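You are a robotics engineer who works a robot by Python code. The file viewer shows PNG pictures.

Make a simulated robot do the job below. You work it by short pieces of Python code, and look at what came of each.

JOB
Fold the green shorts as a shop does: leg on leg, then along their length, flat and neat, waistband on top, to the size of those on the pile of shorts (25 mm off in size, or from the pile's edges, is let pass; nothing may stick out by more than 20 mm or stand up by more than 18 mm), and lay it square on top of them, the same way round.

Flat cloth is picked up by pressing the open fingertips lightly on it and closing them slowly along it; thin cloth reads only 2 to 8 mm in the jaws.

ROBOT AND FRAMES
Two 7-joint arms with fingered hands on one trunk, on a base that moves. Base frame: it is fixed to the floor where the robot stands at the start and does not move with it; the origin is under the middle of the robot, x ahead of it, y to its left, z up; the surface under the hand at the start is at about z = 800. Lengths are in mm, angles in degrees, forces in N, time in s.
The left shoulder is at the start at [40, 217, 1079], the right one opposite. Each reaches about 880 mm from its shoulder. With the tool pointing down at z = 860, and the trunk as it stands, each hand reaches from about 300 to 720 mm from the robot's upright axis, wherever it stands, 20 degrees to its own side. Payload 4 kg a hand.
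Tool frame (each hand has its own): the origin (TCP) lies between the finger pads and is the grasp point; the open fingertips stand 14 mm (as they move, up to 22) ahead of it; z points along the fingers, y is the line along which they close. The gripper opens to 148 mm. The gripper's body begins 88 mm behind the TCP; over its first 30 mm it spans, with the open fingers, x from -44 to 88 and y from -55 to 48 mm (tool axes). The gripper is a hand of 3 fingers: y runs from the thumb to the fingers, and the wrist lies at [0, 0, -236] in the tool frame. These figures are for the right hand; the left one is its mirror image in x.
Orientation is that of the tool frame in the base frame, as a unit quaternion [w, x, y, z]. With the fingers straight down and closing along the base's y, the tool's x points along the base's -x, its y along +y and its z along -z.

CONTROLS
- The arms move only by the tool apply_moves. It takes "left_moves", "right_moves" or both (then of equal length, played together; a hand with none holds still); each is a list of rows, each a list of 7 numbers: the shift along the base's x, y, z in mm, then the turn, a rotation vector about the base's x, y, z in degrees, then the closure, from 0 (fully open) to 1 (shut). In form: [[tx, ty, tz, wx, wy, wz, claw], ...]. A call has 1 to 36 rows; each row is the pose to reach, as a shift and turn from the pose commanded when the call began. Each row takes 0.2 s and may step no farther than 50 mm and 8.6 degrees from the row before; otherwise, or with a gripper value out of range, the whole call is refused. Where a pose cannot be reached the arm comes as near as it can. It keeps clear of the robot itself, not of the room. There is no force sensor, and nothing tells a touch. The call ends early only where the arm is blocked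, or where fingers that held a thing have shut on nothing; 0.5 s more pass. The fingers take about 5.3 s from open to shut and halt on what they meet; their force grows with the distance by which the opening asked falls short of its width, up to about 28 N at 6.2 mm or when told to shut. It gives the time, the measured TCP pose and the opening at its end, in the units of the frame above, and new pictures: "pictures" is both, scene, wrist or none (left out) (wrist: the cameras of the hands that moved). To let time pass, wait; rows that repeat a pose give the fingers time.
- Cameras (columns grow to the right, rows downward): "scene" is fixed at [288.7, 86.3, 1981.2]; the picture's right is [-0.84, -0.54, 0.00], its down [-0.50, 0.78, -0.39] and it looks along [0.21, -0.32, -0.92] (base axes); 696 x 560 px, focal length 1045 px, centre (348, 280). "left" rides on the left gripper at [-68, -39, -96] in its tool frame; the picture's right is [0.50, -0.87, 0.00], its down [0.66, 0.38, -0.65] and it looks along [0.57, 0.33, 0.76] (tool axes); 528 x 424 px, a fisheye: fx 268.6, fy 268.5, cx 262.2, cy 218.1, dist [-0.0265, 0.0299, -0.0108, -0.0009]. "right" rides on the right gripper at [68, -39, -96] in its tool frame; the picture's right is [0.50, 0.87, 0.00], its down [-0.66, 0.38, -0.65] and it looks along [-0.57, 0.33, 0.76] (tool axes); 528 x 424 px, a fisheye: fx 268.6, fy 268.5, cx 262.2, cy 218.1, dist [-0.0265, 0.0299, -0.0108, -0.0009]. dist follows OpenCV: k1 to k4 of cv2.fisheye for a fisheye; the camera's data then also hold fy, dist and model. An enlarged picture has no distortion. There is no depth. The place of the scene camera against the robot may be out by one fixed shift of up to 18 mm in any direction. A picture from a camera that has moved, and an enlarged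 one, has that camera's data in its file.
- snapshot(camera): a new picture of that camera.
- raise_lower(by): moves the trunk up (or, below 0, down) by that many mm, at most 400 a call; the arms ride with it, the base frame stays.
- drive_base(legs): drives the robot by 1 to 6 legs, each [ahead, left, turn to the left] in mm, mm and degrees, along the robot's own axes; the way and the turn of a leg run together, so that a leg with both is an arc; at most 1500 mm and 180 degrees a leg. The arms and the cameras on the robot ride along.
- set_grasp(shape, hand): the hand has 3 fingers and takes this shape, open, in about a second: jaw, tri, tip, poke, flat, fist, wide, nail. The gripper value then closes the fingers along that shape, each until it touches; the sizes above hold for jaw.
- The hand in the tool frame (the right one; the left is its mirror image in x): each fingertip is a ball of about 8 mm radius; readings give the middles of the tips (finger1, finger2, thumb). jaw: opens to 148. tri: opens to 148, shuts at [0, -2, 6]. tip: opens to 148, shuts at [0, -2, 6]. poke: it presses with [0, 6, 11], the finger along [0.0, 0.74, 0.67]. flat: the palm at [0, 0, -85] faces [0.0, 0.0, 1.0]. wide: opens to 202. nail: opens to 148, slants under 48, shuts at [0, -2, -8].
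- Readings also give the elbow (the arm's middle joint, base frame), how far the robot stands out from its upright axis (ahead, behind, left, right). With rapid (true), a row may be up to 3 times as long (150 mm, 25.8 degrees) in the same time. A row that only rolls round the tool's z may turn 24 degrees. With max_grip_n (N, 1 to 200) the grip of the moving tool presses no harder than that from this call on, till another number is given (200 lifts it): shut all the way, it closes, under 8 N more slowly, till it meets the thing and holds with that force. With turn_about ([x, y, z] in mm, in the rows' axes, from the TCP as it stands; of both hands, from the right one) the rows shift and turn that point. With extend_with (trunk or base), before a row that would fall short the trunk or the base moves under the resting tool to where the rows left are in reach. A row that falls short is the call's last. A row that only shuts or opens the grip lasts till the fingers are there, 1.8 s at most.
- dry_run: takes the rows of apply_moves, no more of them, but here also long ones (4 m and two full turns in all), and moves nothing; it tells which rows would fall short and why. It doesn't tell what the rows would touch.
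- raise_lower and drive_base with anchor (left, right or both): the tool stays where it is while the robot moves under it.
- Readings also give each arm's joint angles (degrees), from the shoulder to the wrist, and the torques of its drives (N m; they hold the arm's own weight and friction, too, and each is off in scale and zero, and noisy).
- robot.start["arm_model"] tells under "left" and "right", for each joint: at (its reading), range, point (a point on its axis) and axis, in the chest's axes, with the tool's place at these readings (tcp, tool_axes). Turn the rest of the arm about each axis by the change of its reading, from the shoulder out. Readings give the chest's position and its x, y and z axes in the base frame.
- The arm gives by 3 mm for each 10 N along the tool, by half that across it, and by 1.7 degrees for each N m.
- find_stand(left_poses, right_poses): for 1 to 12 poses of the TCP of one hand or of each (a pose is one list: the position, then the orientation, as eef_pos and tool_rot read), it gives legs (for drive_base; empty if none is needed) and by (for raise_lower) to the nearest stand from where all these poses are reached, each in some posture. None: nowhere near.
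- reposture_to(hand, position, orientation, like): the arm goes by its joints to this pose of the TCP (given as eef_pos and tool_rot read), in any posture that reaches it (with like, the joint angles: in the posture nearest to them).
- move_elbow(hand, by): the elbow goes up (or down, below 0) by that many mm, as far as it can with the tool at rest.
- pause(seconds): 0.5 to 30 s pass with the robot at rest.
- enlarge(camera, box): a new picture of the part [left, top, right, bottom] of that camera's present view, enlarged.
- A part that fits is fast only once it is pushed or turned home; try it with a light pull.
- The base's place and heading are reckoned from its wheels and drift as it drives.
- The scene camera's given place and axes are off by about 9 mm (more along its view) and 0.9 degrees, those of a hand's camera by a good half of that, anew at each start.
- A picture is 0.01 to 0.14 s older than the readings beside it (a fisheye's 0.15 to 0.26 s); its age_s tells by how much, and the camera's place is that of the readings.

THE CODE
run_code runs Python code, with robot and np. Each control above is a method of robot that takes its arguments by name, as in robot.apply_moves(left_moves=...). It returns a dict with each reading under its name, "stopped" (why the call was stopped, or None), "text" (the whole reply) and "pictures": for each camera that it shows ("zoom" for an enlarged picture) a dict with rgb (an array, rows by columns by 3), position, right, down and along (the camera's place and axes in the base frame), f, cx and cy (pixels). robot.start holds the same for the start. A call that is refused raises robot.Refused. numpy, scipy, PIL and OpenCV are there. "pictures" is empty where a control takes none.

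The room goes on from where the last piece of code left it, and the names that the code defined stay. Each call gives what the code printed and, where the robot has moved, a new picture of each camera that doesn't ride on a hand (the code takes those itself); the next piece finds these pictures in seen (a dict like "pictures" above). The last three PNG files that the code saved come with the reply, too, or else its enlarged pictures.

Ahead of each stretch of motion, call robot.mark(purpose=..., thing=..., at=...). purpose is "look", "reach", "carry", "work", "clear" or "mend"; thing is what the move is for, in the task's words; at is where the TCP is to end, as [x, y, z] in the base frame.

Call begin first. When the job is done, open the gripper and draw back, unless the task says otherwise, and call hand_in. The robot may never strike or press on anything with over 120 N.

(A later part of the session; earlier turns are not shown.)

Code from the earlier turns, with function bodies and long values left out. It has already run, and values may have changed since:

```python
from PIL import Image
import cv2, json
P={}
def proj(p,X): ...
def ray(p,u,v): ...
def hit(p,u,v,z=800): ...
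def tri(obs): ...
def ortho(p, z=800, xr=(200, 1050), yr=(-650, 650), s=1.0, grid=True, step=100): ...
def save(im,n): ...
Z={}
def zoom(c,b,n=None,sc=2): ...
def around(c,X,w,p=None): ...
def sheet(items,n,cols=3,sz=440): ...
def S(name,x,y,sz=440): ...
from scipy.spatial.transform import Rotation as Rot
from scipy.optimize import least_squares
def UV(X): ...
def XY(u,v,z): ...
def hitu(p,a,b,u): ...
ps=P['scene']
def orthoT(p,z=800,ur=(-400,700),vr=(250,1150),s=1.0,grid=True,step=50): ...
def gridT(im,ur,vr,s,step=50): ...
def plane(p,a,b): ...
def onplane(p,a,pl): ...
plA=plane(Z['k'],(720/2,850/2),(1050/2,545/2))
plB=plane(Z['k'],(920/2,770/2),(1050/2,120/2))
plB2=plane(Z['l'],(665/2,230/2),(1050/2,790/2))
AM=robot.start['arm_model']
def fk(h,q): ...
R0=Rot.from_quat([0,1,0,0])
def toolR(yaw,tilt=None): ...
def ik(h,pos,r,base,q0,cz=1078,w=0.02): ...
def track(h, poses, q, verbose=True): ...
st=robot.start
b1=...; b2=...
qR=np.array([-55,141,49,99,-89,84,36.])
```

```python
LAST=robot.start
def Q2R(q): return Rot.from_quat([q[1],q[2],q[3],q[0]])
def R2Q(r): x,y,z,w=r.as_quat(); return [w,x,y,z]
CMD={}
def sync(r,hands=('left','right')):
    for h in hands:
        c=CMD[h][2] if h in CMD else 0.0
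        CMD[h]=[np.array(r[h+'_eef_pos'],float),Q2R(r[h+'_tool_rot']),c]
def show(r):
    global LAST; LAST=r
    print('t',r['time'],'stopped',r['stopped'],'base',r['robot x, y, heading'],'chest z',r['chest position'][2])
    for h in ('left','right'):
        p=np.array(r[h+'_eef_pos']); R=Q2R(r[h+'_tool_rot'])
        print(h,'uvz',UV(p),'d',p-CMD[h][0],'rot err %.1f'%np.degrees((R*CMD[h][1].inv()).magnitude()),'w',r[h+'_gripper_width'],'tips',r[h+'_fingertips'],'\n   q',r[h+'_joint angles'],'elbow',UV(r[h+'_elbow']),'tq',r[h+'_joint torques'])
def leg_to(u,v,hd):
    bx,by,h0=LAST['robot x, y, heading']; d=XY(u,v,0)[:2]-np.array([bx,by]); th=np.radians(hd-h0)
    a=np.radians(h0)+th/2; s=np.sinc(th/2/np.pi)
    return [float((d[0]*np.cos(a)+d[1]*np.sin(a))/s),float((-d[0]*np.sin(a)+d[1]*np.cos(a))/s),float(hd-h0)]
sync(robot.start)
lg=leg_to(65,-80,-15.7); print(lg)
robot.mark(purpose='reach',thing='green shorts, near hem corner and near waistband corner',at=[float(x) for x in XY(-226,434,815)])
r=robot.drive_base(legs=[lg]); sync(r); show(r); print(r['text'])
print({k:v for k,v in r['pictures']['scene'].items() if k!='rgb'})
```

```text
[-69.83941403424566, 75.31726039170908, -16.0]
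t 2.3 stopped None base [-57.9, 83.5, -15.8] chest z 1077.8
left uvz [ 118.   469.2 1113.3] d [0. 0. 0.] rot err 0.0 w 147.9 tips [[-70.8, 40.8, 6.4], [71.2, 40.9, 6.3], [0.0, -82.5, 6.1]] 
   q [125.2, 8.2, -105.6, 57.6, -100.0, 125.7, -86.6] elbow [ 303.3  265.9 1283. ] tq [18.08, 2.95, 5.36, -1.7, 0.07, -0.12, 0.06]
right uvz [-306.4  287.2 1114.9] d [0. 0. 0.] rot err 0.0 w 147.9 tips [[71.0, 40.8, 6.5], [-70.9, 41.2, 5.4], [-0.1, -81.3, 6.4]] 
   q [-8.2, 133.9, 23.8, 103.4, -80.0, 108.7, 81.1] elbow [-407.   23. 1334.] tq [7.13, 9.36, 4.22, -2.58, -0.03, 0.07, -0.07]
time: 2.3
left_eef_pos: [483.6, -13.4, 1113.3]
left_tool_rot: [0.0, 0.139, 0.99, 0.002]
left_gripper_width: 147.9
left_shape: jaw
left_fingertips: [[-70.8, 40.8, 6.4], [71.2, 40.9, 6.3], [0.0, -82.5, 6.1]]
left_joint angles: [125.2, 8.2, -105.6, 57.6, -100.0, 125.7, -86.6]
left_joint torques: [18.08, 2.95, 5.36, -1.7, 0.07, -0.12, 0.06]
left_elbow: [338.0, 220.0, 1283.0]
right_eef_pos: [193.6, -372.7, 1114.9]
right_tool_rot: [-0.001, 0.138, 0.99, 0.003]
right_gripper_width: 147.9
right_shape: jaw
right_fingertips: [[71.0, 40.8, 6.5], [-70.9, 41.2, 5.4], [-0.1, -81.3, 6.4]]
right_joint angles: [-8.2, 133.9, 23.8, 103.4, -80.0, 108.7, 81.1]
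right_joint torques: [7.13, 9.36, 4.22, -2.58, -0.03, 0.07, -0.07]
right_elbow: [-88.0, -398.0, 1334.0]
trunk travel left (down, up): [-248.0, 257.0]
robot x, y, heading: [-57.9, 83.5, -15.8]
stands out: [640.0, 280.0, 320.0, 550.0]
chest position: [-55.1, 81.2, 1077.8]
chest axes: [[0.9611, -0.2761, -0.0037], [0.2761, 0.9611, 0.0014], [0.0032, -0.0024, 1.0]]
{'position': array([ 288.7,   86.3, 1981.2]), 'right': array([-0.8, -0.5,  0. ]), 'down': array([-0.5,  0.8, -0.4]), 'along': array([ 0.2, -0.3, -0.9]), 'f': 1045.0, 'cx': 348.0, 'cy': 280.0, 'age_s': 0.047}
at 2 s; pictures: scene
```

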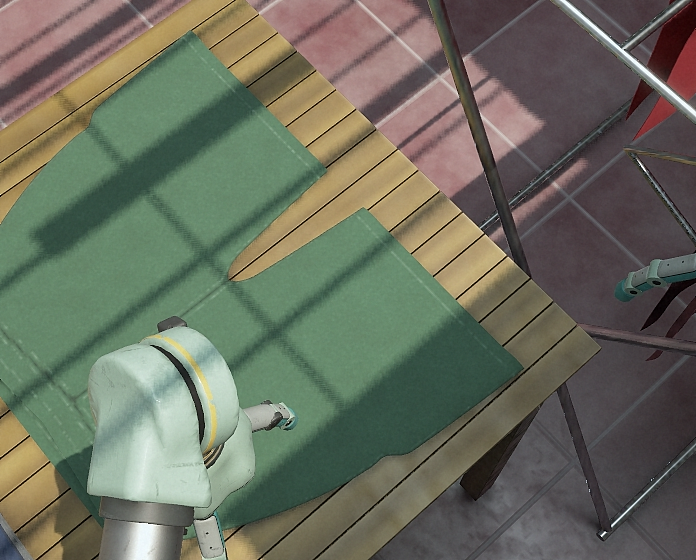

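```python
P0=dict(P)
def snap(cs=('left','right','scene')):
    for c in cs: P[c]=robot.snapshot(camera=c)['pictures'][c]
    return dict(P)
P1=snap()
def boxfor(c,Xs,pad=6):
    uv=proj(P[c],np.array(Xs)); H,W=P[c]['rgb'].shape[:2]
    l,t=np.clip(uv.min(0)-pad,0,[W-20,H-20]); r,b=np.clip(uv.max(0)+pad,[l+20,t+20],[W,H])
    return [l,t,r,b]
PILE=[XY(u,v,850) for u in (300,600) for v in (400,740)]
zoom('left',boxfor('left',PILE),'p1')
save(orthoT(Z['p1'],z=850,ur=(150,700),vr=(330,800),s=2),'p1o.png')
save(orthoT(P['right'],z=800,s=1.0),'r1o.png')
```

```text
at 2 s; pictures: zp1.png, p1o.png, r1o.png
```

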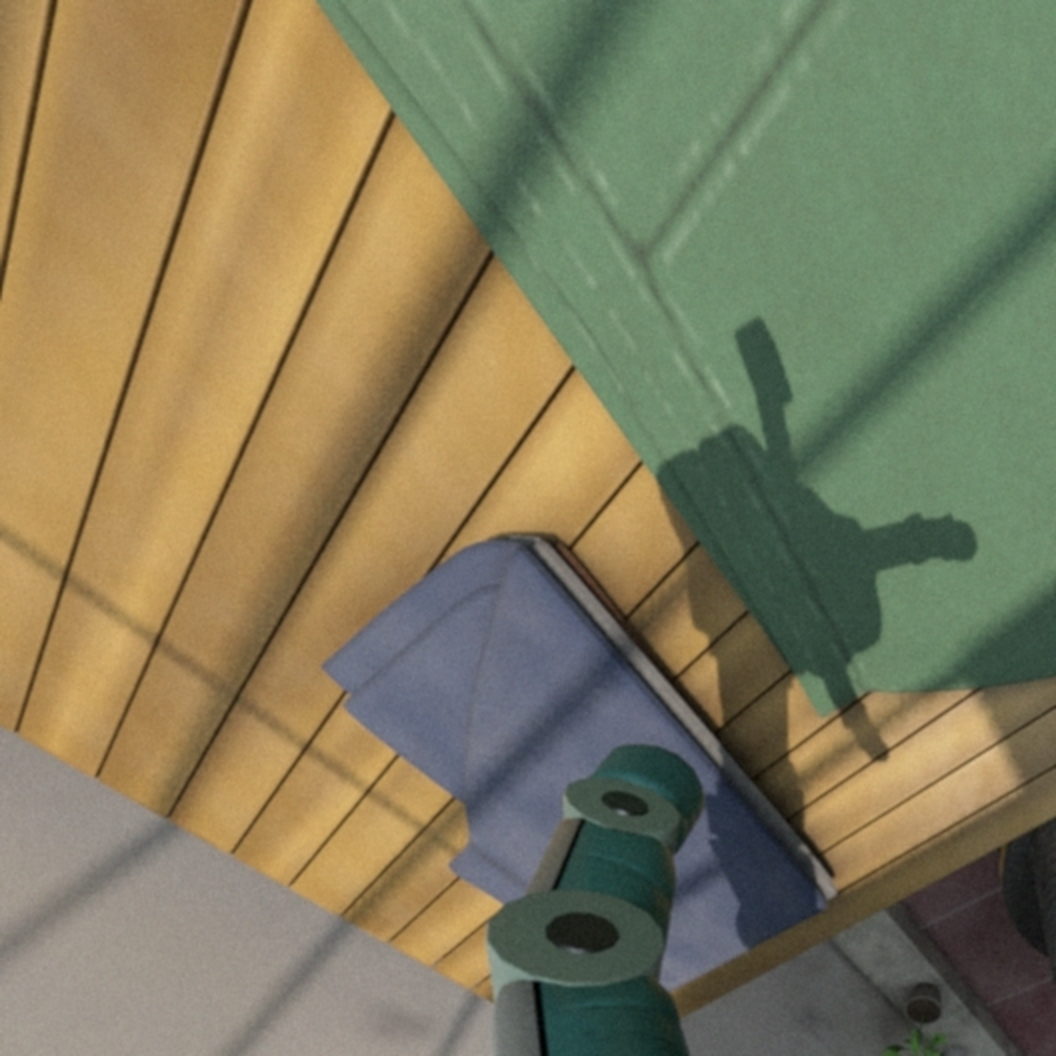

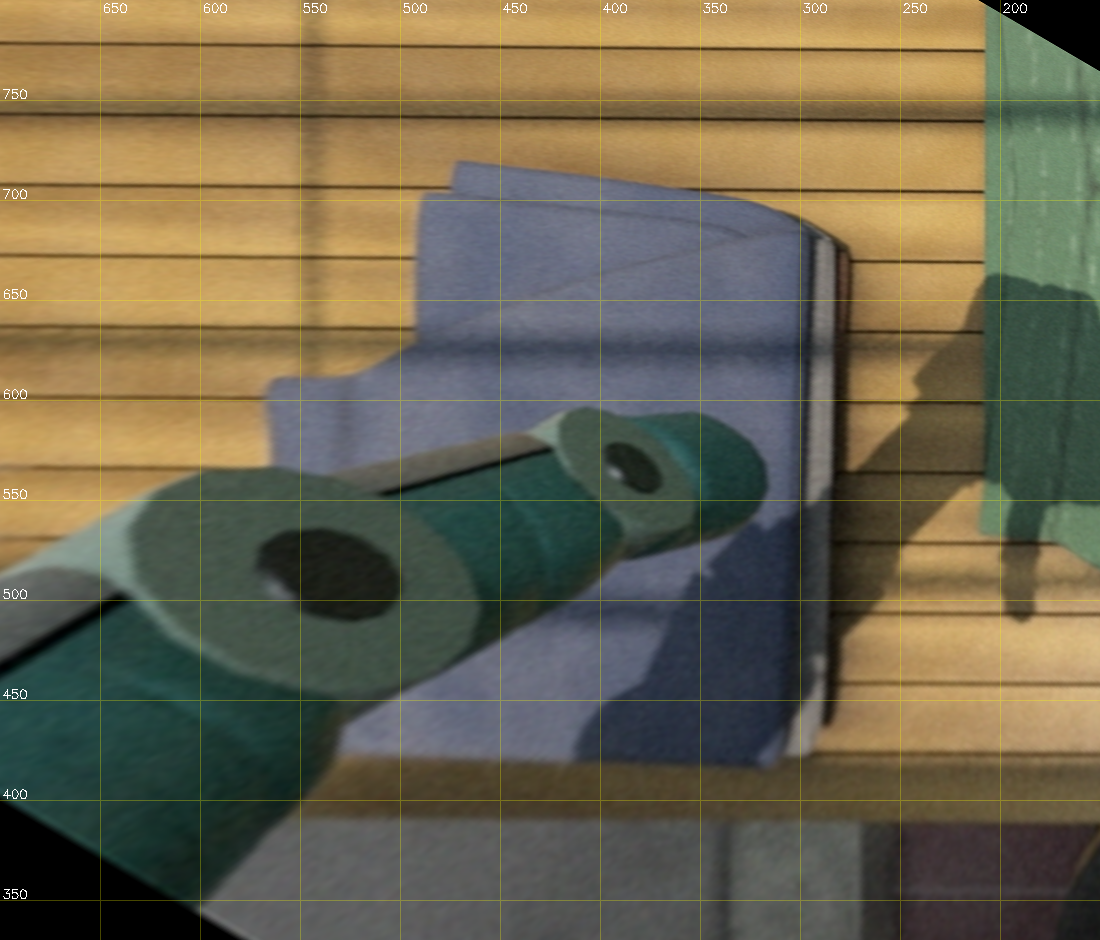

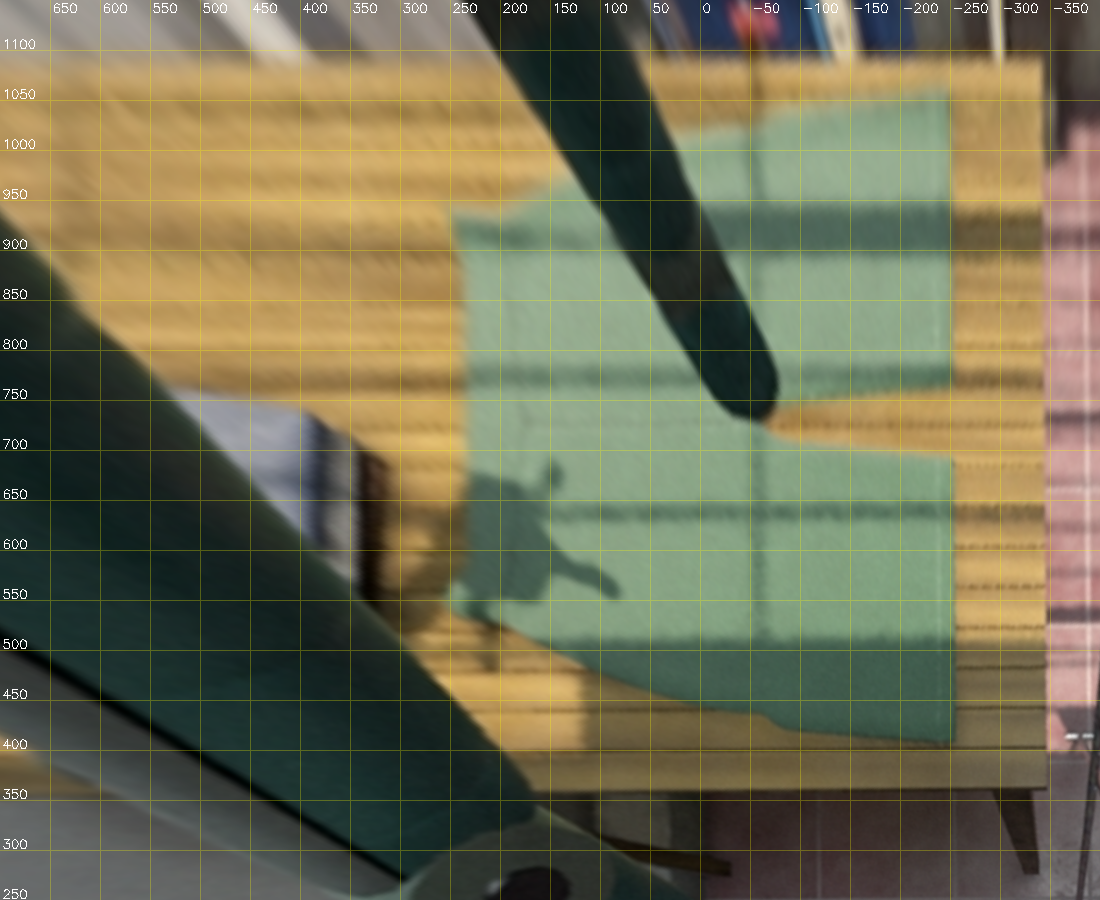

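```python
from scipy.interpolate import PchipInterpolator, CubicSpline
def rows_from(h,poses):
    p0,r0,_=CMD[h]; out=[]
    for p,r,c in poses:
        out.append([float(x) for x in (*(p-p0),*(r*r0.inv()).as_rotvec(degrees=True),np.clip(c,0,1))])
    return out
def path(h,wps,n,ease=True,ts=None,cfun=None):
    # wps: list of (uvz, rot or None, closure or None); smooth path from the commanded pose
    p0,r0,c0=CMD[h]; Ps=[p0];Rs=[np.zeros(3)];Cs=[c0]
    for uvz,r,c in wps:
        Ps.append(XY(*uvz)); Rs.append(Rs[-1] if r is None else (r*r0.inv()).as_rotvec(degrees=True)); Cs.append(Cs[-1] if c is None else c)
    Ps=np.array(Ps)
    if ts is None:
        d=np.maximum(np.linalg.norm(np.diff(Ps,axis=0),axis=1),1e-3); ts=np.r_[0,np.cumsum(d)]/d.sum()
    else: ts=np.r_[0,ts]
    A=np.c_[[UV(p) for p in Ps],np.array(Rs),Cs]
    f=PchipInterpolator(ts,A)
    s=np.arange(1,n+1)/n
    if ease: s=0.5*s+0.5*(3*s**2-2*s**3)
    return [(XY(*a[:3]),Rot.from_rotvec(a[3:6],degrees=True)*r0,a[6]) for a in f(s)]
def go(L=None,R=None,dry=False,pictures='none',**kw):
    a={}
    if L is not None: a['left_moves']=rows_from('left',L)
    if R is not None: a['right_moves']=rows_from('right',R)
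    if dry:
        r=robot.dry_run(**a); print(r['text']); return r
    if pictures!='none': a['pictures']=pictures
    r=robot.apply_moves(**a,**kw)
    if L is not None: CMD['left']=list(L[-1])
    if R is not None: CMD['right']=list(R[-1])
    show(r)
    if r['stopped']: print(r['text'])
    return r
YL,YR=-30.7,59.3
L=path('left',[((198,558,880),toolR(YL),0.66)],18)
R=path('right',[((-240,410,1000),toolR(30),0.4),((-226,434,880),toolR(YR),0.66)],18)
go(L,R,dry=True)
```

```text
every row is in reach
left fingertips at the last pose, as now bent (base frame): [[672.0, 40.0, 875.0], [550.0, 113.0, 875.0], [548.0, -29.0, 875.0]]
right fingertips at the last pose, as now bent (base frame): [[285.0, -374.0, 875.0], [357.0, -252.0, 875.0], [427.0, -376.0, 876.0]]
at 2 s; pictures: scene
```

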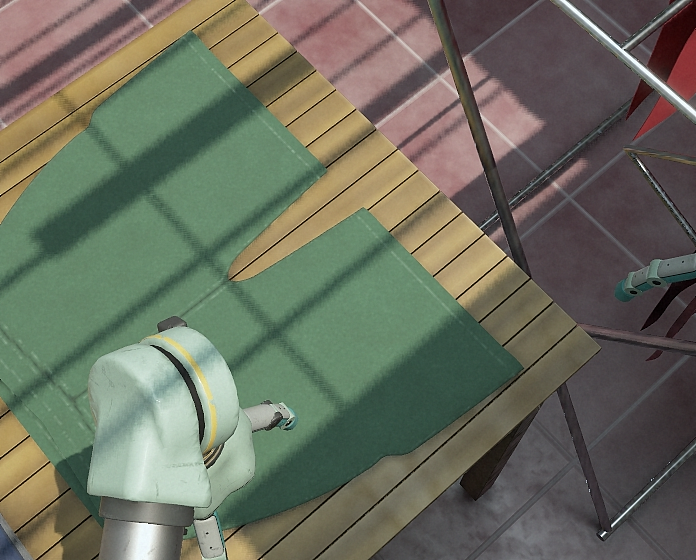

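```python
robot.mark(purpose='reach',thing='green shorts, near hem corner and near waistband corner',at=[float(x) for x in XY(-226,434,822)])
r=go(L,R)
P2=snap()
for c in ('left','right'): Image.fromarray(P[c]['rgb']).resize((1056,848),Image.LANCZOS).save(f'{c}.png')
```

```text
t 7.2 stopped None base [-57.9, 83.5, -15.8] chest z 1077.0
left uvz [199.2 557.2 881. ] d [-0.5  1.4  1. ] rot err 0.3 w 50.2 tips [[-28.1, 16.4, 5.5], [28.1, 15.9, 6.7], [0.3, -32.9, 6.1]] 
   q [101.3, 15.7, -107.6, 56.3, -104.1, 101.2, -97.8] elbow [ 350.8  316.9 1140. ] tq [20.95, 1.48, 5.93, -0.44, 0.01, -0.04, 0.12]
right uvz [-225.2  433.5  880.9] d [-0.3  0.9  0.9] rot err 0.3 w 50.2 tips [[27.5, 16.0, 5.8], [-27.9, 16.6, 5.5], [0.0, -33.3, 6.4]] 
   q [-55.3, 140.9, 41.3, 96.8, -85.5, 76.1, 33.5] elbow [-368.6  214.8 1228. ] tq [15.49, 4.54, 4.57, -1.68, -0.04, 0.12, -0.09]
at 7 s; pictures: scene, left.png, right.png
```

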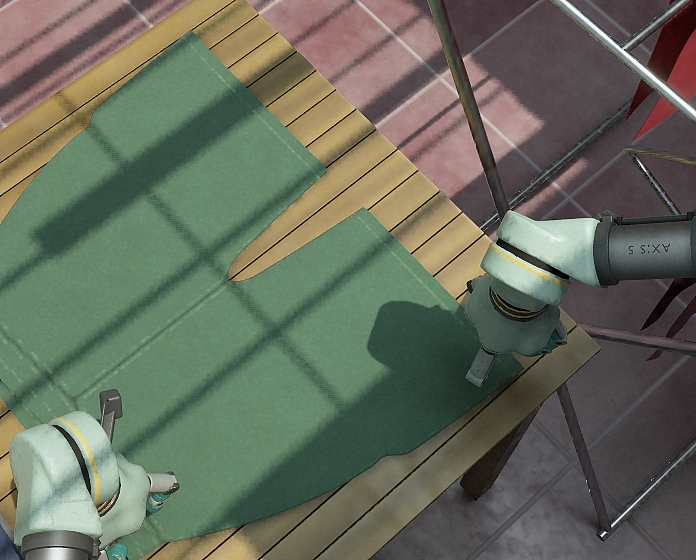

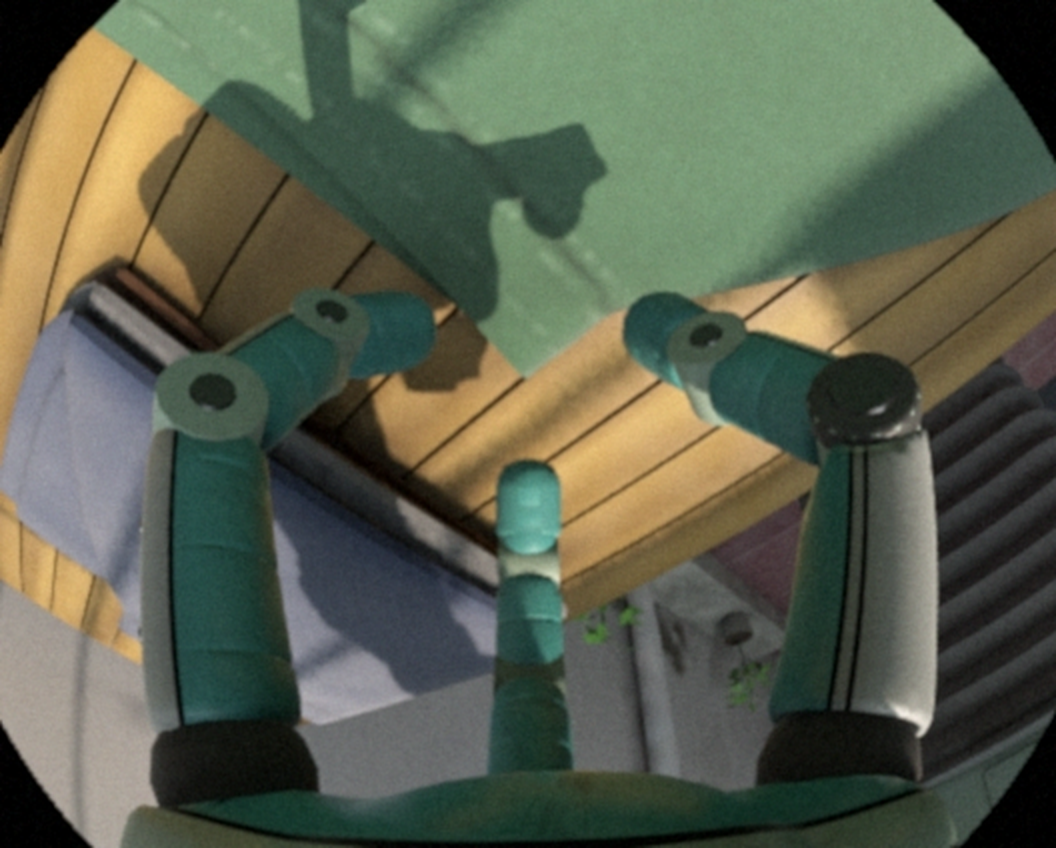

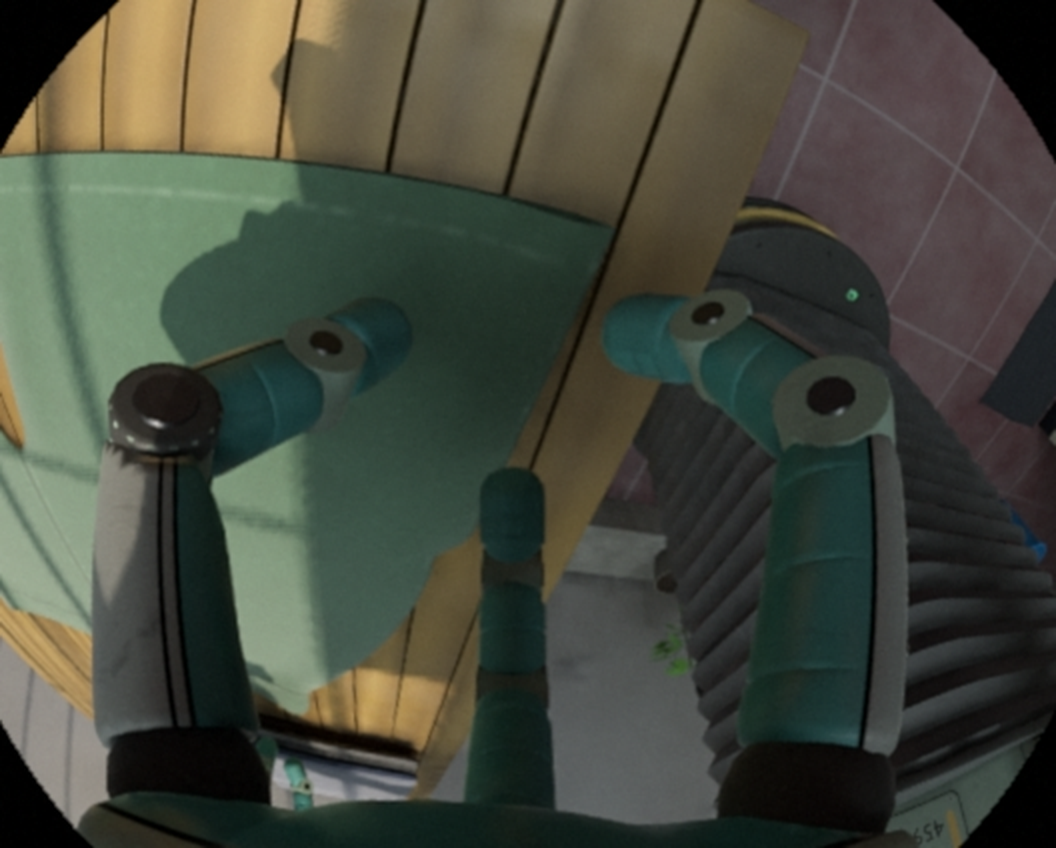

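```python
from scipy.ndimage import gaussian_filter, binary_erosion, binary_closing
def slatpts(p,z=800,ur=(-330,760),vr=(375,1070),maxd=900,du=15):
    s=2.0
    im=orthoT(p,z=z,ur=ur,vr=vr,s=s,grid=False).astype(np.float32)
    g=gaussian_filter(im,(1,4,0)); gb=gaussian_filter(im,(5,4,0))
    wood=(gb[...,0]>gb[...,1]*1.08)&(gb[...,1]>gb[...,2]*1.2)&(gb[...,0]>45)
    wood=binary_erosion(wood,np.ones((21,15)))
    lum=np.log(g.sum(-1)+10); out=[]
    for c in range(10,im.shape[1]-10,int(du*s)):
        col=lum[:,c]; d=np.zeros_like(col); d[10:-10]=np.minimum(col[:-20],col[20:])-col[10:-10]
        for r_ in range(12,len(col)-12):
            if wood[r_,c] and d[r_]>0.2 and col[r_]==col[r_-8:r_+9].min():
                a,b,e=col[r_-1:r_+2]; off=0.5*(a-e)/(a-2*b+e+1e-9)
                X=XY(ur[1]-c/s,vr[1]-(r_+off)/s,z)
                if np.linalg.norm(X-p['position'])<maxd or 'model' not in p: out.append(X)
    return np.array(out)
import matplotlib; matplotlib.use('Agg'); import matplotlib.pyplot as plt
SP={}
fig,ax=plt.subplots(2,4,figsize=(18,9))
for a,(n,p) in zip(ax.flat,[('l0',P0['left']),('r0',P0['right']),('s0',P0['scene']),('l1',P1['left']),('r1',P1['right']),('l2',P2['left']),('r2',P2['right']),('s1',P1['scene'])]):
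    X=slatpts(p,maxd=750 if n[1]!='2' else 400); SP[n]=(p,X); w=np.array([UV(x) for x in X])
    res=(w[:,1]-402+20.1)%40.2-20.1
    a.scatter(w[:,1],res,c=w[:,0],s=8); a.set_title(n); a.set_ylim(-20,20); a.grid()
plt.tight_layout(); plt.savefig('sl.png',dpi=75); plt.close()
zoom('left',boxfor('left',[XY(u,v,800) for u in (150,260) for v in (490,600)]),'cl')
zoom('right',boxfor('right',[XY(u,v,800) for u in (-280,-170) for v in (380,490)]),'cr')
save(np.hstack([orthoT(Z['cl'],z=803,ur=(140,270),vr=(480,610),s=5,step=10),orthoT(Z['cr'],z=803,ur=(-290,-160),vr=(370,500),s=5,step=10)]),'cc.png')
```

```text
Traceback (most recent call last):
  File "code16", line 18, in <module>
    import matplotlib; matplotlib.use('Agg'); import matplotlib.pyplot as plt
    ^^^^^^^^^^^^^^^^^
ModuleNotFoundError: No module named 'matplotlib'
at 7 s; pictures: none, as the robot has not moved
```

```python
SP={}
for n,p in [('l0',P0['left']),('r0',P0['right']),('s0',P0['scene']),('l1',P1['left']),('r1',P1['right']),('l2',P2['left']),('r2',P2['right']),('s1',P1['scene'])]:
    X=slatpts(p,maxd=750 if n[1]!='2' else 400); w=np.array([UV(x) for x in X])
    k=np.round((w[:,1]-402)/40.2); c=UV(p['position'])
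    A=np.c_[np.ones(len(k)),k,(w[:,0]-c[0])/1000]; ok=np.ones(len(k),bool)
    for it in range(5):
        s_=np.linalg.lstsq(A[ok],w[ok,1],rcond=None)[0]; e=w[:,1]-A@s_; ok=abs(e)<max(1.0,2.5*np.std(e[ok]))
    SP[n]=(p,X[ok],k[ok])
    print(n,len(k),ok.sum(),'v0 %.2f pitch %.3f slope %.1f rms %.2f'%(*s_,e[ok].std()),'k',k[ok].min(),k[ok].max(),'cam',c)
zoom('left',boxfor('left',[XY(u,v,800) for u in (150,260) for v in (490,600)]),'cl')
zoom('right',boxfor('right',[XY(u,v,800) for u in (-280,-170) for v in (380,490)]),'cr')
save(np.hstack([orthoT(Z['cl'],z=803,ur=(140,270),vr=(480,610),s=5,step=10),orthoT(Z['cr'],z=803,ur=(-290,-160),vr=(370,500),s=5,step=10)]),'cc.png')
```

```text
l0 119 119 v0 409.16 pitch 39.965 slope 1.7 rms 0.40 k 0.0 9.0 cam [ 183.4  588.9 1209.7]
r0 55 55 v0 405.71 pitch 40.042 slope -10.1 rms 0.25 k 0.0 7.0 cam [-312.6  399.9 1210.9]
s0 82 81 v0 400.63 pitch 40.272 slope 4.7 rms 0.06 k 2.0 16.0 cam [ 161.2  254.6 1981.2]
l1 90 90 v0 407.31 pitch 40.021 slope 5.5 rms 0.42 k 0.0 10.0 cam [  78.6  537.  1209.7]
r1 34 34 v0 402.86 pitch 39.998 slope -6.9 rms 0.20 k 0.0 3.0 cam [-346.2  218.8 1210.9]
l2 48 48 v0 406.16 pitch 40.051 slope 2.6 rms 0.28 k 0.0 9.0 cam [144.9 613.3 977.5]
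r2 21 21 v0 406.91 pitch 40.104 slope -5.9 rms 0.13 k 0.0 5.0 cam [-301.4  453.5  976.7]
s1 100 98 v0 400.62 pitch 40.271 slope 4.7 rms 0.06 k 3.0 16.0 cam [ 161.2  254.6 1981.2]
at 7 s; pictures: zcl.png, zcr.png, cc.png
```

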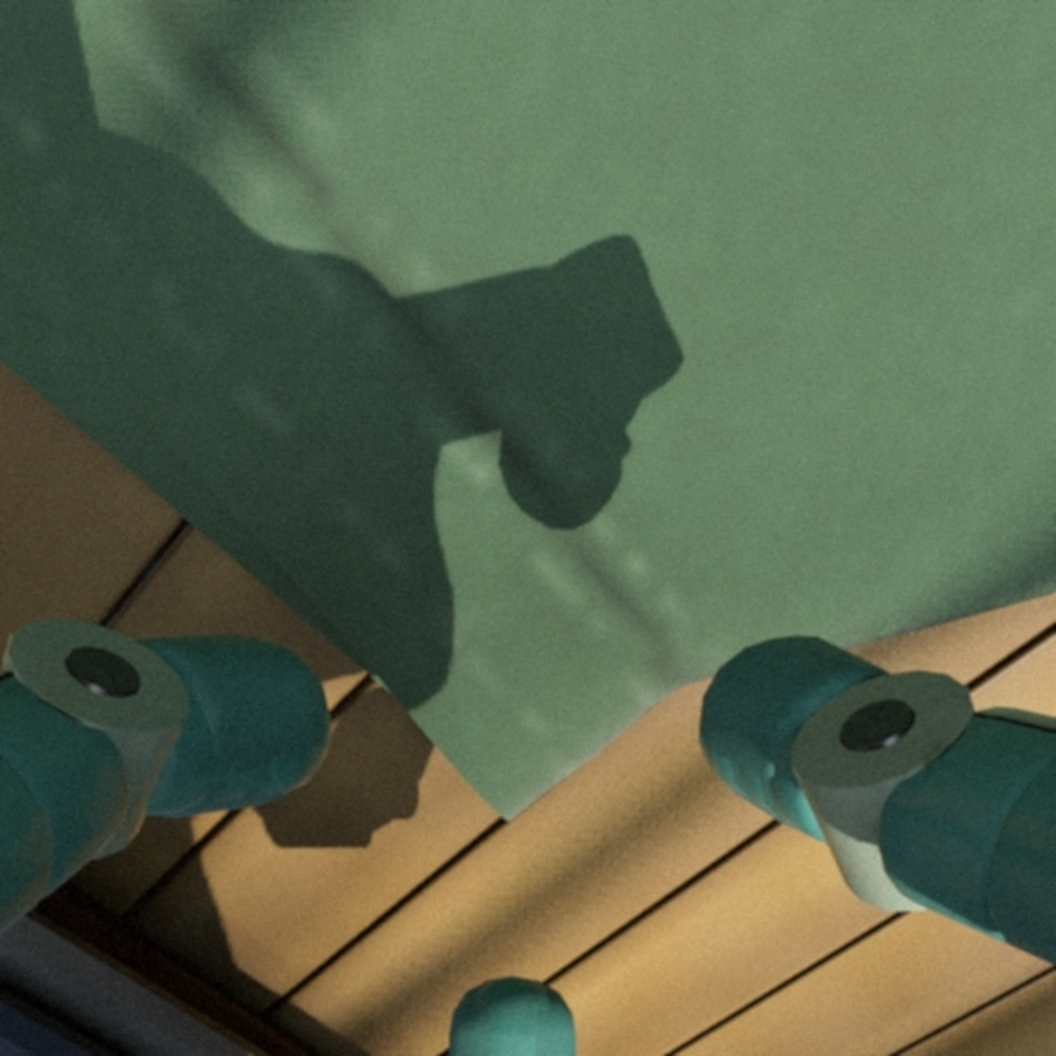

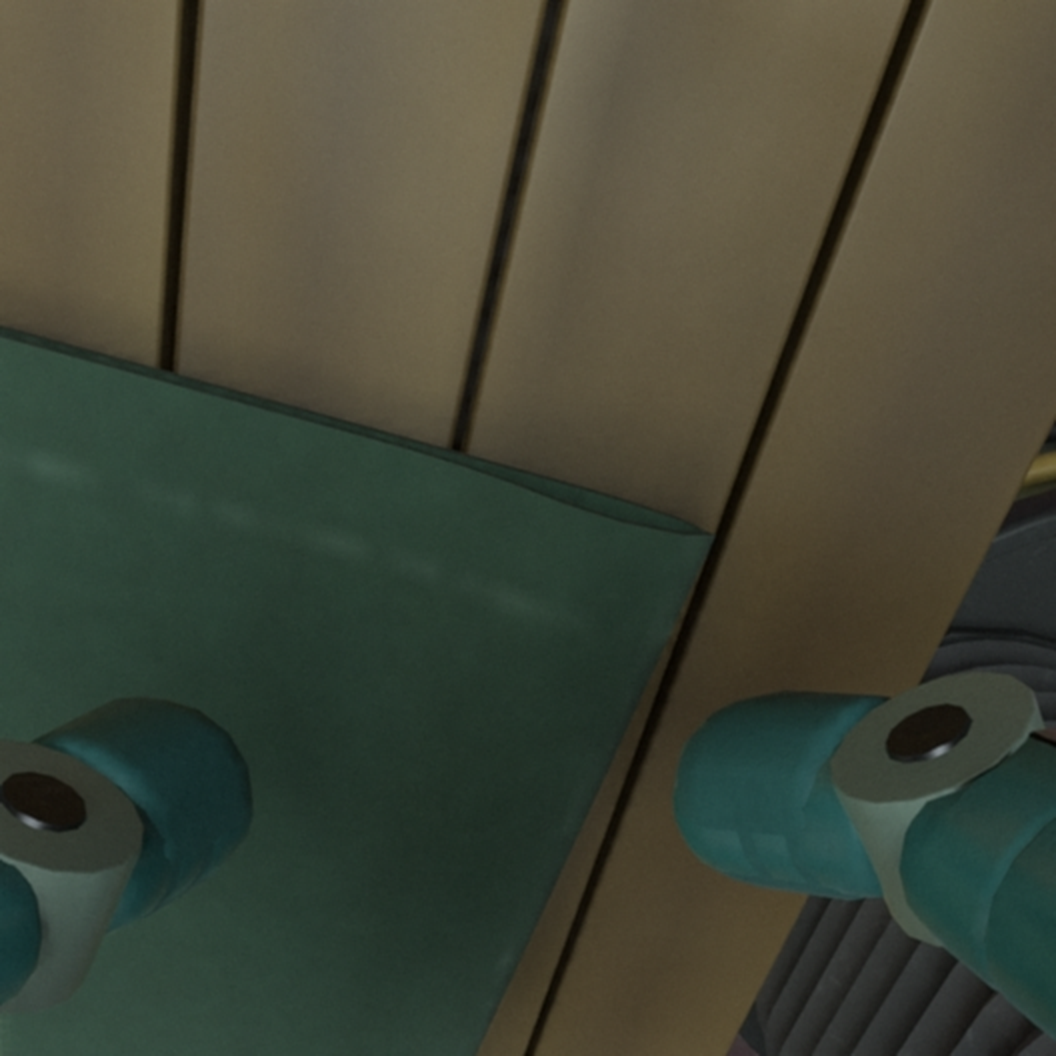

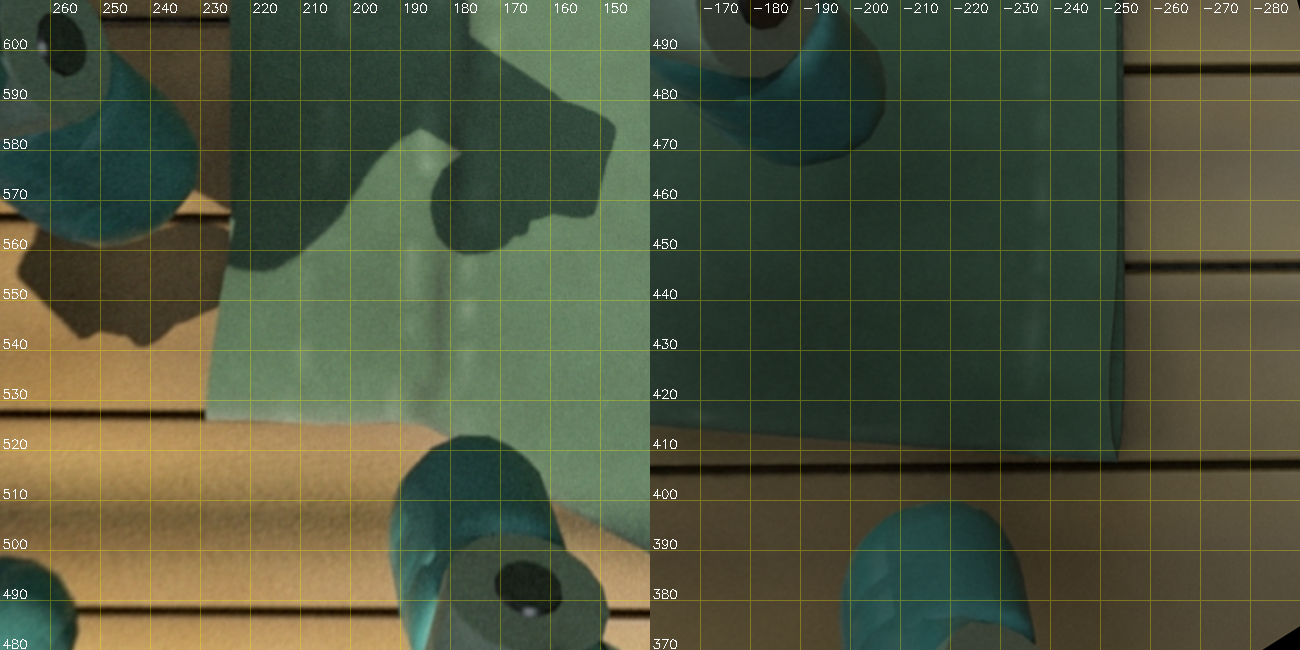

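```python
robot.mark(purpose='reach',thing='green shorts, near hem corner and near waistband corner',at=[float(x) for x in XY(-225,439,815)])
L=path('left',[((194,559,840),None,0.70),((194,559,815),None,0.70)],8,ts=[0.5,1])
R=path('right',[((-225.5,439,840),None,0.70),((-225.5,439,815),None,0.70)],8,ts=[0.5,1])
r=go(L,R)
def hands():
    snap(('left','right'))
    save(np.hstack([cv2.resize(P[c]['rgb'],(792,636),interpolation=cv2.INTER_CUBIC) for c in ('left','right')]),'hands.png')
def tipzoom(w=170):
    ims=[]
    for c in ('left','right'):
        p=zoom(c,[262-w/2,205-w/2,262+w/2,205+w/2]); Z['t'+c]=p; ims.append(cv2.resize(p['rgb'],(700,700),interpolation=cv2.INTER_CUBIC))
    save(np.hstack(ims),'tips.png')
hands(); tipzoom()
```

```text
t 9.5 stopped None base [-57.9, 83.5, -15.8] chest z 1078.4
left uvz [195.2 557.9 817.8] d [-0.7  1.4  2.8] rot err 0.2 w 45.5 tips [[-25.7, 14.9, 6.1], [26.5, 15.3, 6.0], [-0.1, -29.7, 6.8]] 
   q [94.9, 15.2, -107.4, 56.0, -105.5, 94.8, -94.1] elbow [ 347.1  322.1 1101. ] tq [18.36, -0.29, 5.34, -0.35, 0.23, -0.07, -0.05]
right uvz [-224.3  438.2  817.3] d [-0.4  1.4  2.3] rot err 0.3 w 43.7 tips [[26.3, 14.3, 6.0], [-26.0, 15.4, 6.5], [0.3, -30.0, 6.6]] 
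   q [-63.6, 141.3, 41.6, 95.7, -88.7, 69.0, 38.3] elbow [-366.1  234.8 1191.1] tq [14.69, 3.81, 4.25, -1.17, 0.12, 0.09, -0.15]
at 9 s; pictures: scene, hands.png, tips.png
```

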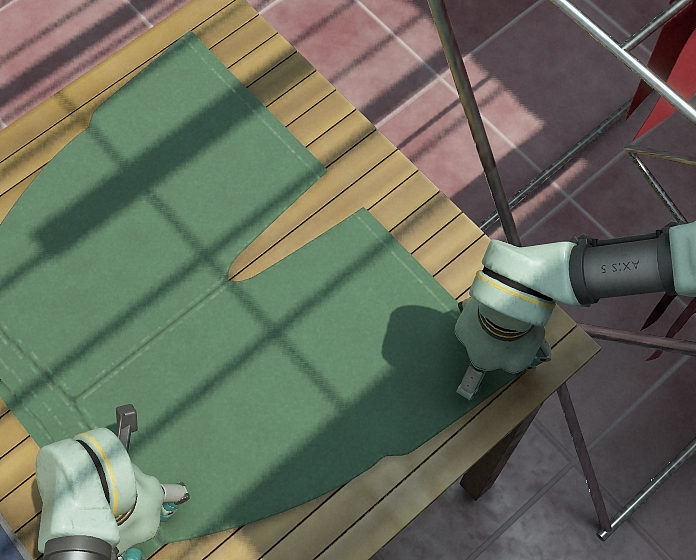

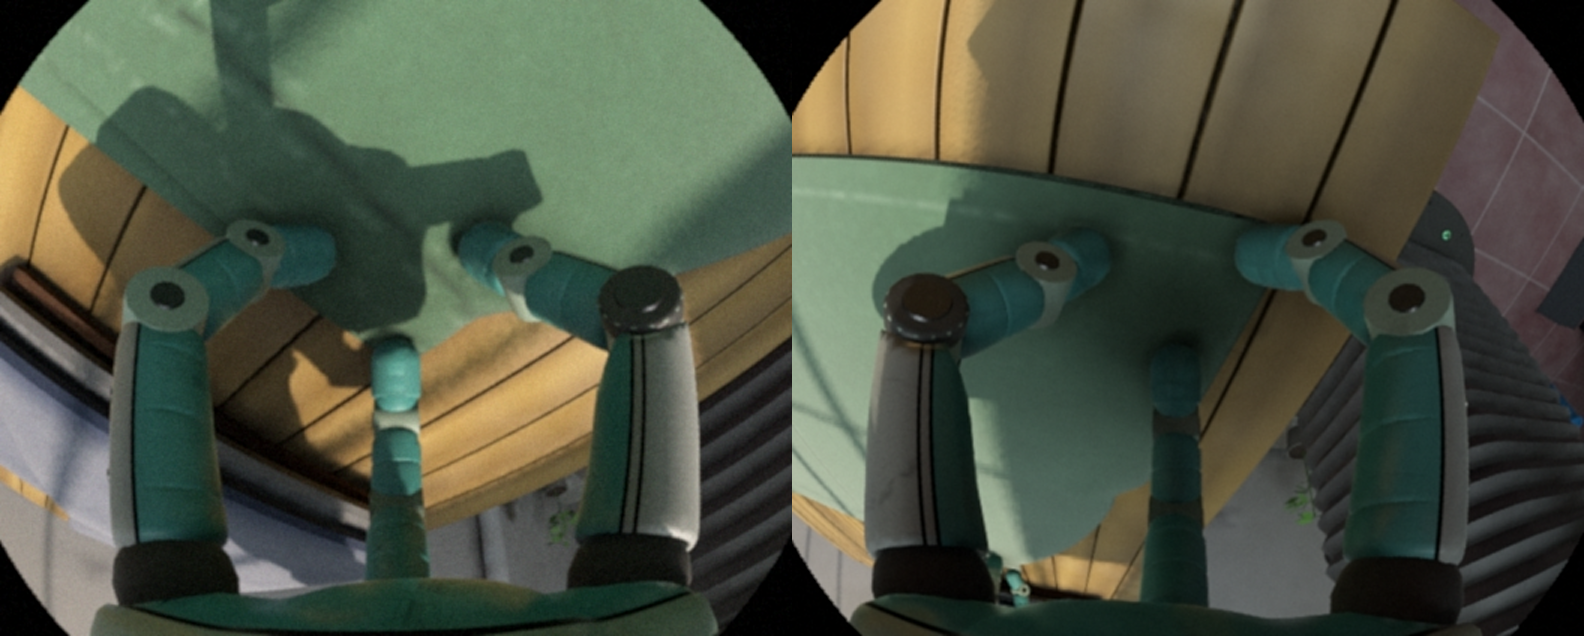

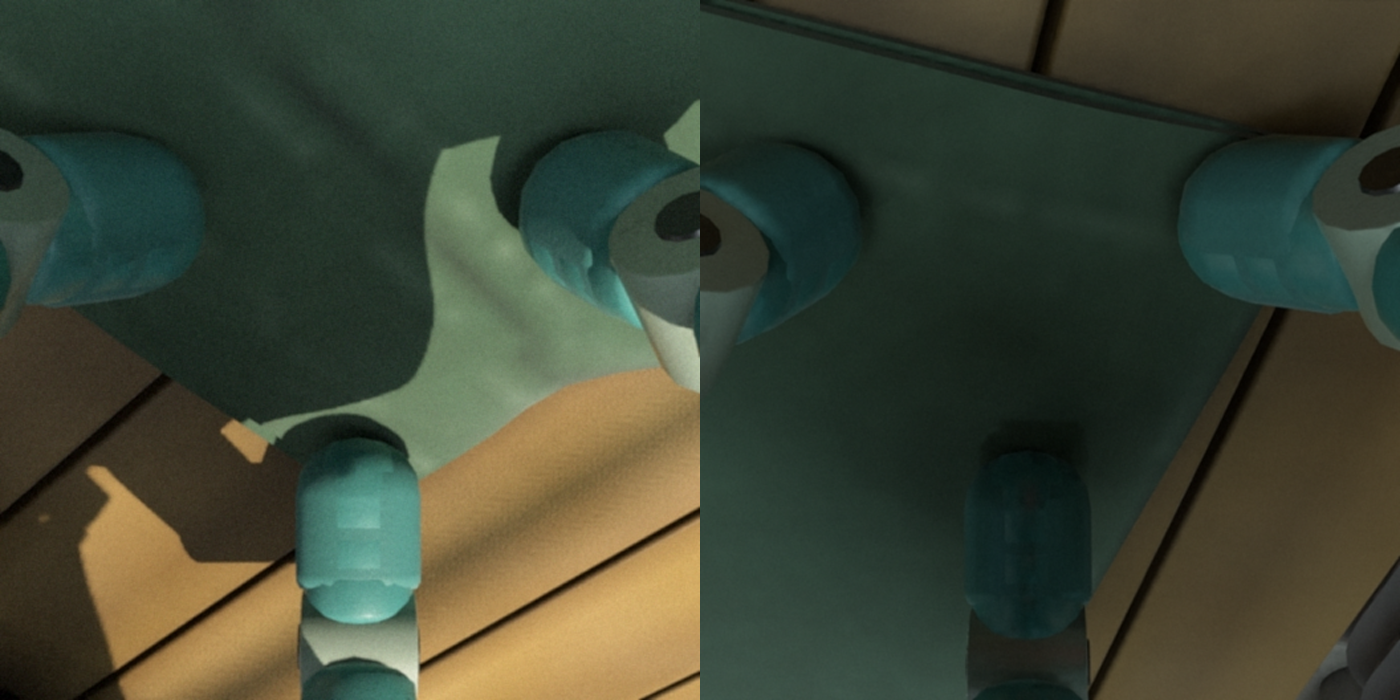

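```python
robot.mark(purpose='reach',thing='green shorts, pinch the near hem corner and near waistband corner',at=[float(x) for x in XY(-225,439,814)])
def closing(h,dz,n=12,c1=1.0,hold=3):
    p,r_,c0=CMD[h]; out=[]
    for i in range(1,n+1): out.append((p+np.array([0,0,dz*min(1,i/2)]),r_,c0+(c1-c0)*i/n))
    return out+[out[-1]]*hold
r=go(closing('left',-1.5),closing('right',-1.5))
hands(); tipzoom()
```

```text
t 14.6 stopped None base [-57.9, 83.5, -15.8] chest z 1078.4
left uvz [195.4 557.6 814.7] d [-0.9  1.7  1.2] rot err 0.3 w 13.3 tips [[-5.1, 1.8, 1.1], [5.4, 2.8, 1.4], [-0.2, -6.4, 2.3]] 
   q [94.6, 15.3, -107.4, 56.1, -105.4, 94.6, -94.0] elbow [ 348.1  321.8 1099. ] tq [20.65, 0.86, 5.58, -0.67, -0.04, -0.11, -0.02]
right uvz [-224.3  438.5  815.8] d [-0.2  1.3  2.3] rot err 0.3 w 14.0 tips [[7.1, 4.0, 2.6], [-4.8, 0.9, 0.1], [-0.3, -8.6, 2.9]] 
   q [-63.8, 141.3, 41.6, 95.8, -88.8, 68.8, 38.4] elbow [-366.1  234.8 1191.1] tq [14.02, 3.14, 3.81, -0.97, 0.06, 0.16, -0.12]
at 15 s; pictures: scene, hands.png, tips.png
```

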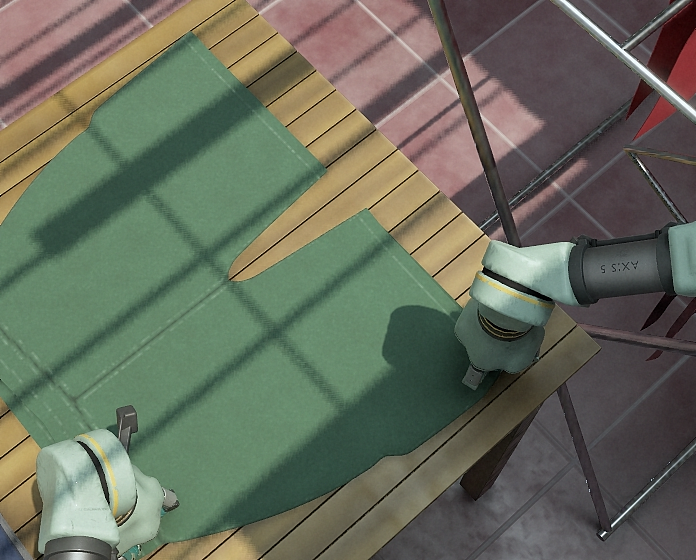

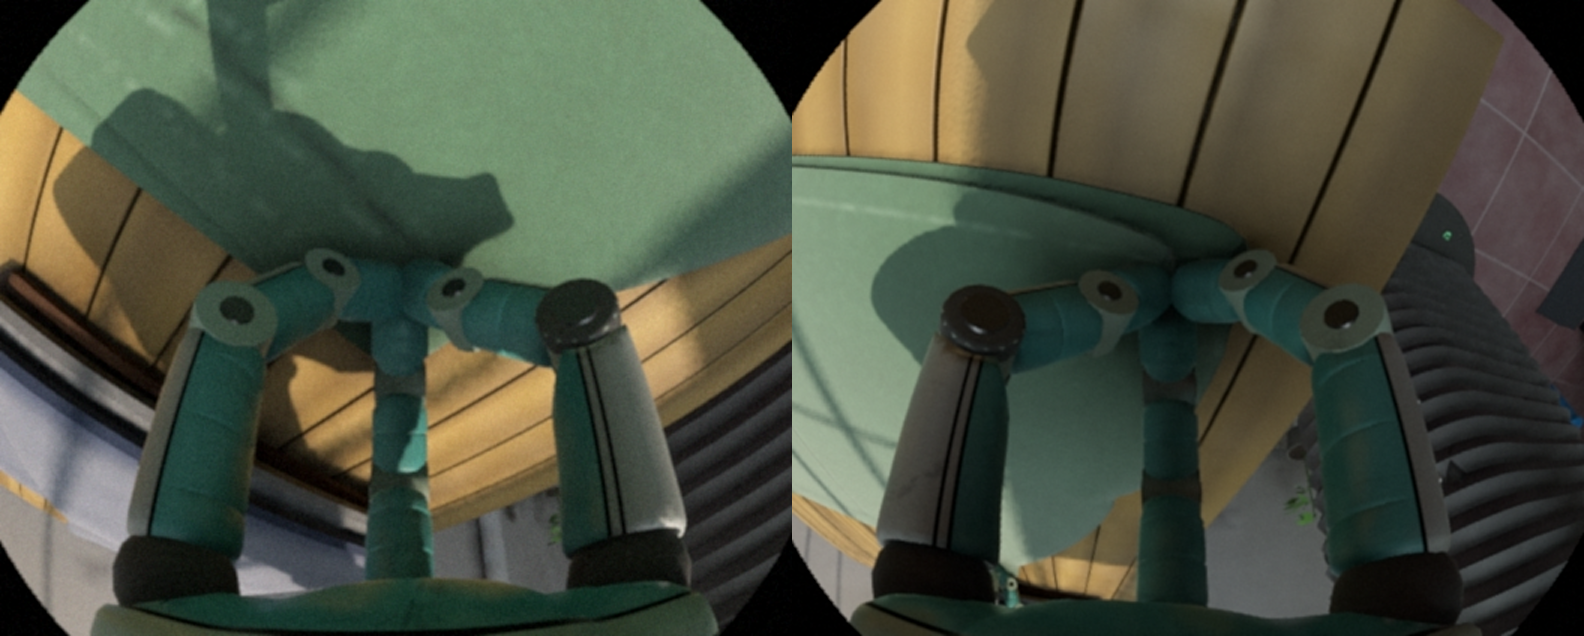

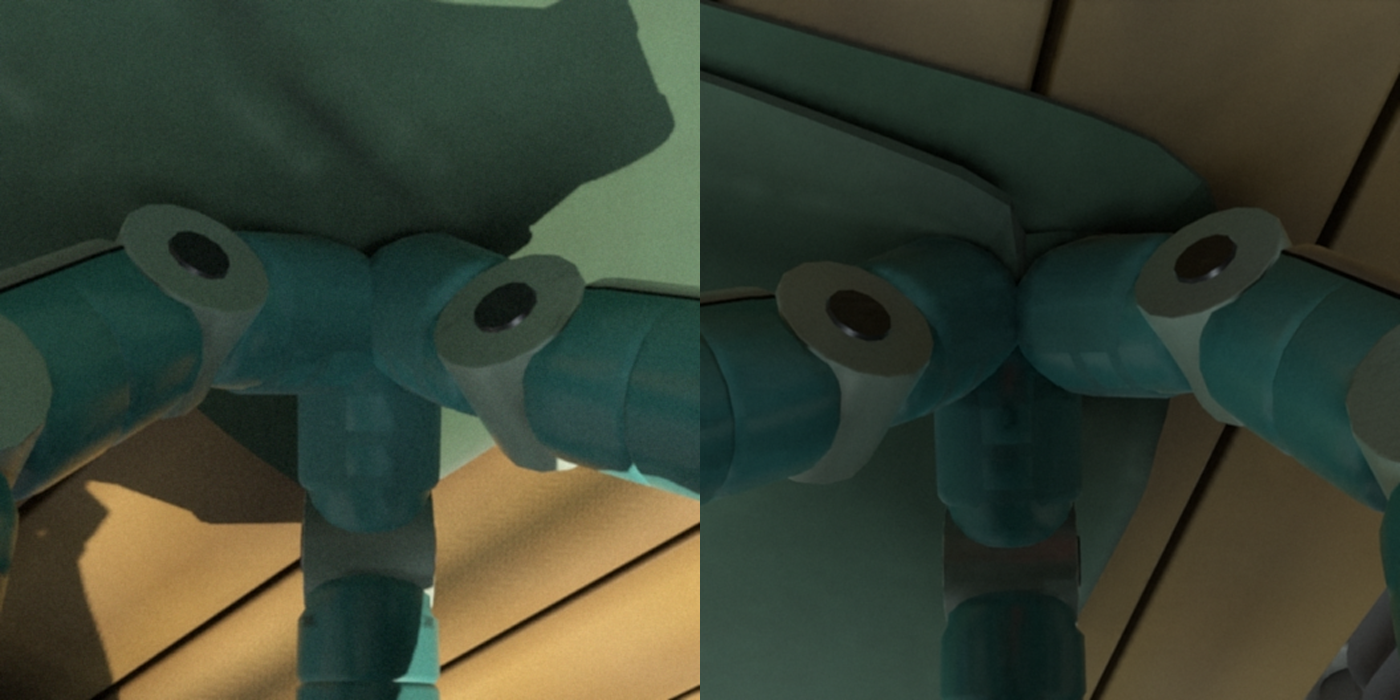

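```python
snap(('scene',))
zoom('scene',[440,310,560,420],'m')
zoom('scene',[90,450,220,560],'n')
zoom('right',[120,60,420,360],'o')
print(LAST['text'])
```

```text
time: 14.6
left_eef_pos: [589.7, 37.2, 814.7]
left_tool_rot: [-0.001, 0.263, 0.965, -0.001]
left_gripper_width: 13.3
left_shape: jaw
left_fingertips: [[-5.1, 1.8, 1.1], [5.4, 2.8, 1.4], [-0.2, -6.4, 2.3]]
left_joint angles: [94.6, 15.3, -107.4, 56.1, -105.4, 94.6, -94.0]
left_joint torques: [20.65, 0.86, 5.58, -0.67, -0.04, -0.11, -0.02]
left_elbow: [404.0, 248.0, 1099.0]
right_eef_pos: [361.4, -334.6, 815.8]
right_tool_rot: [-0.001, -0.495, 0.869, 0.002]
right_gripper_width: 14.0
right_shape: jaw
right_fingertips: [[7.1, 4.0, 2.6], [-4.8, 0.9, 0.1], [-0.3, -8.6, 2.9]]
right_joint angles: [-63.8, 141.3, 41.6, 95.8, -88.8, 68.8, 38.4]
right_joint torques: [14.02, 3.14, 3.81, -0.97, 0.06, 0.16, -0.12]
right_elbow: [127.0, -416.0, 1191.1]
left joints allow a turn about the tool's z of: [70.0, -280.0]
right joints allow a turn about the tool's z of: [130.0, -210.0]
trunk travel left (down, up): [-248.0, 257.0]
robot x, y, heading: [-57.9, 83.5, -15.8]
stands out: [720.0, 280.0, 360.0, 510.0]
chest position: [-53.6, 81.6, 1078.4]
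chest axes: [[0.9611, -0.276, -0.005], [0.2761, 0.9611, 0.0007], [0.0046, -0.0021, 1.0]]
at 15 s; pictures: zm.png, zn.png, zo.png
```

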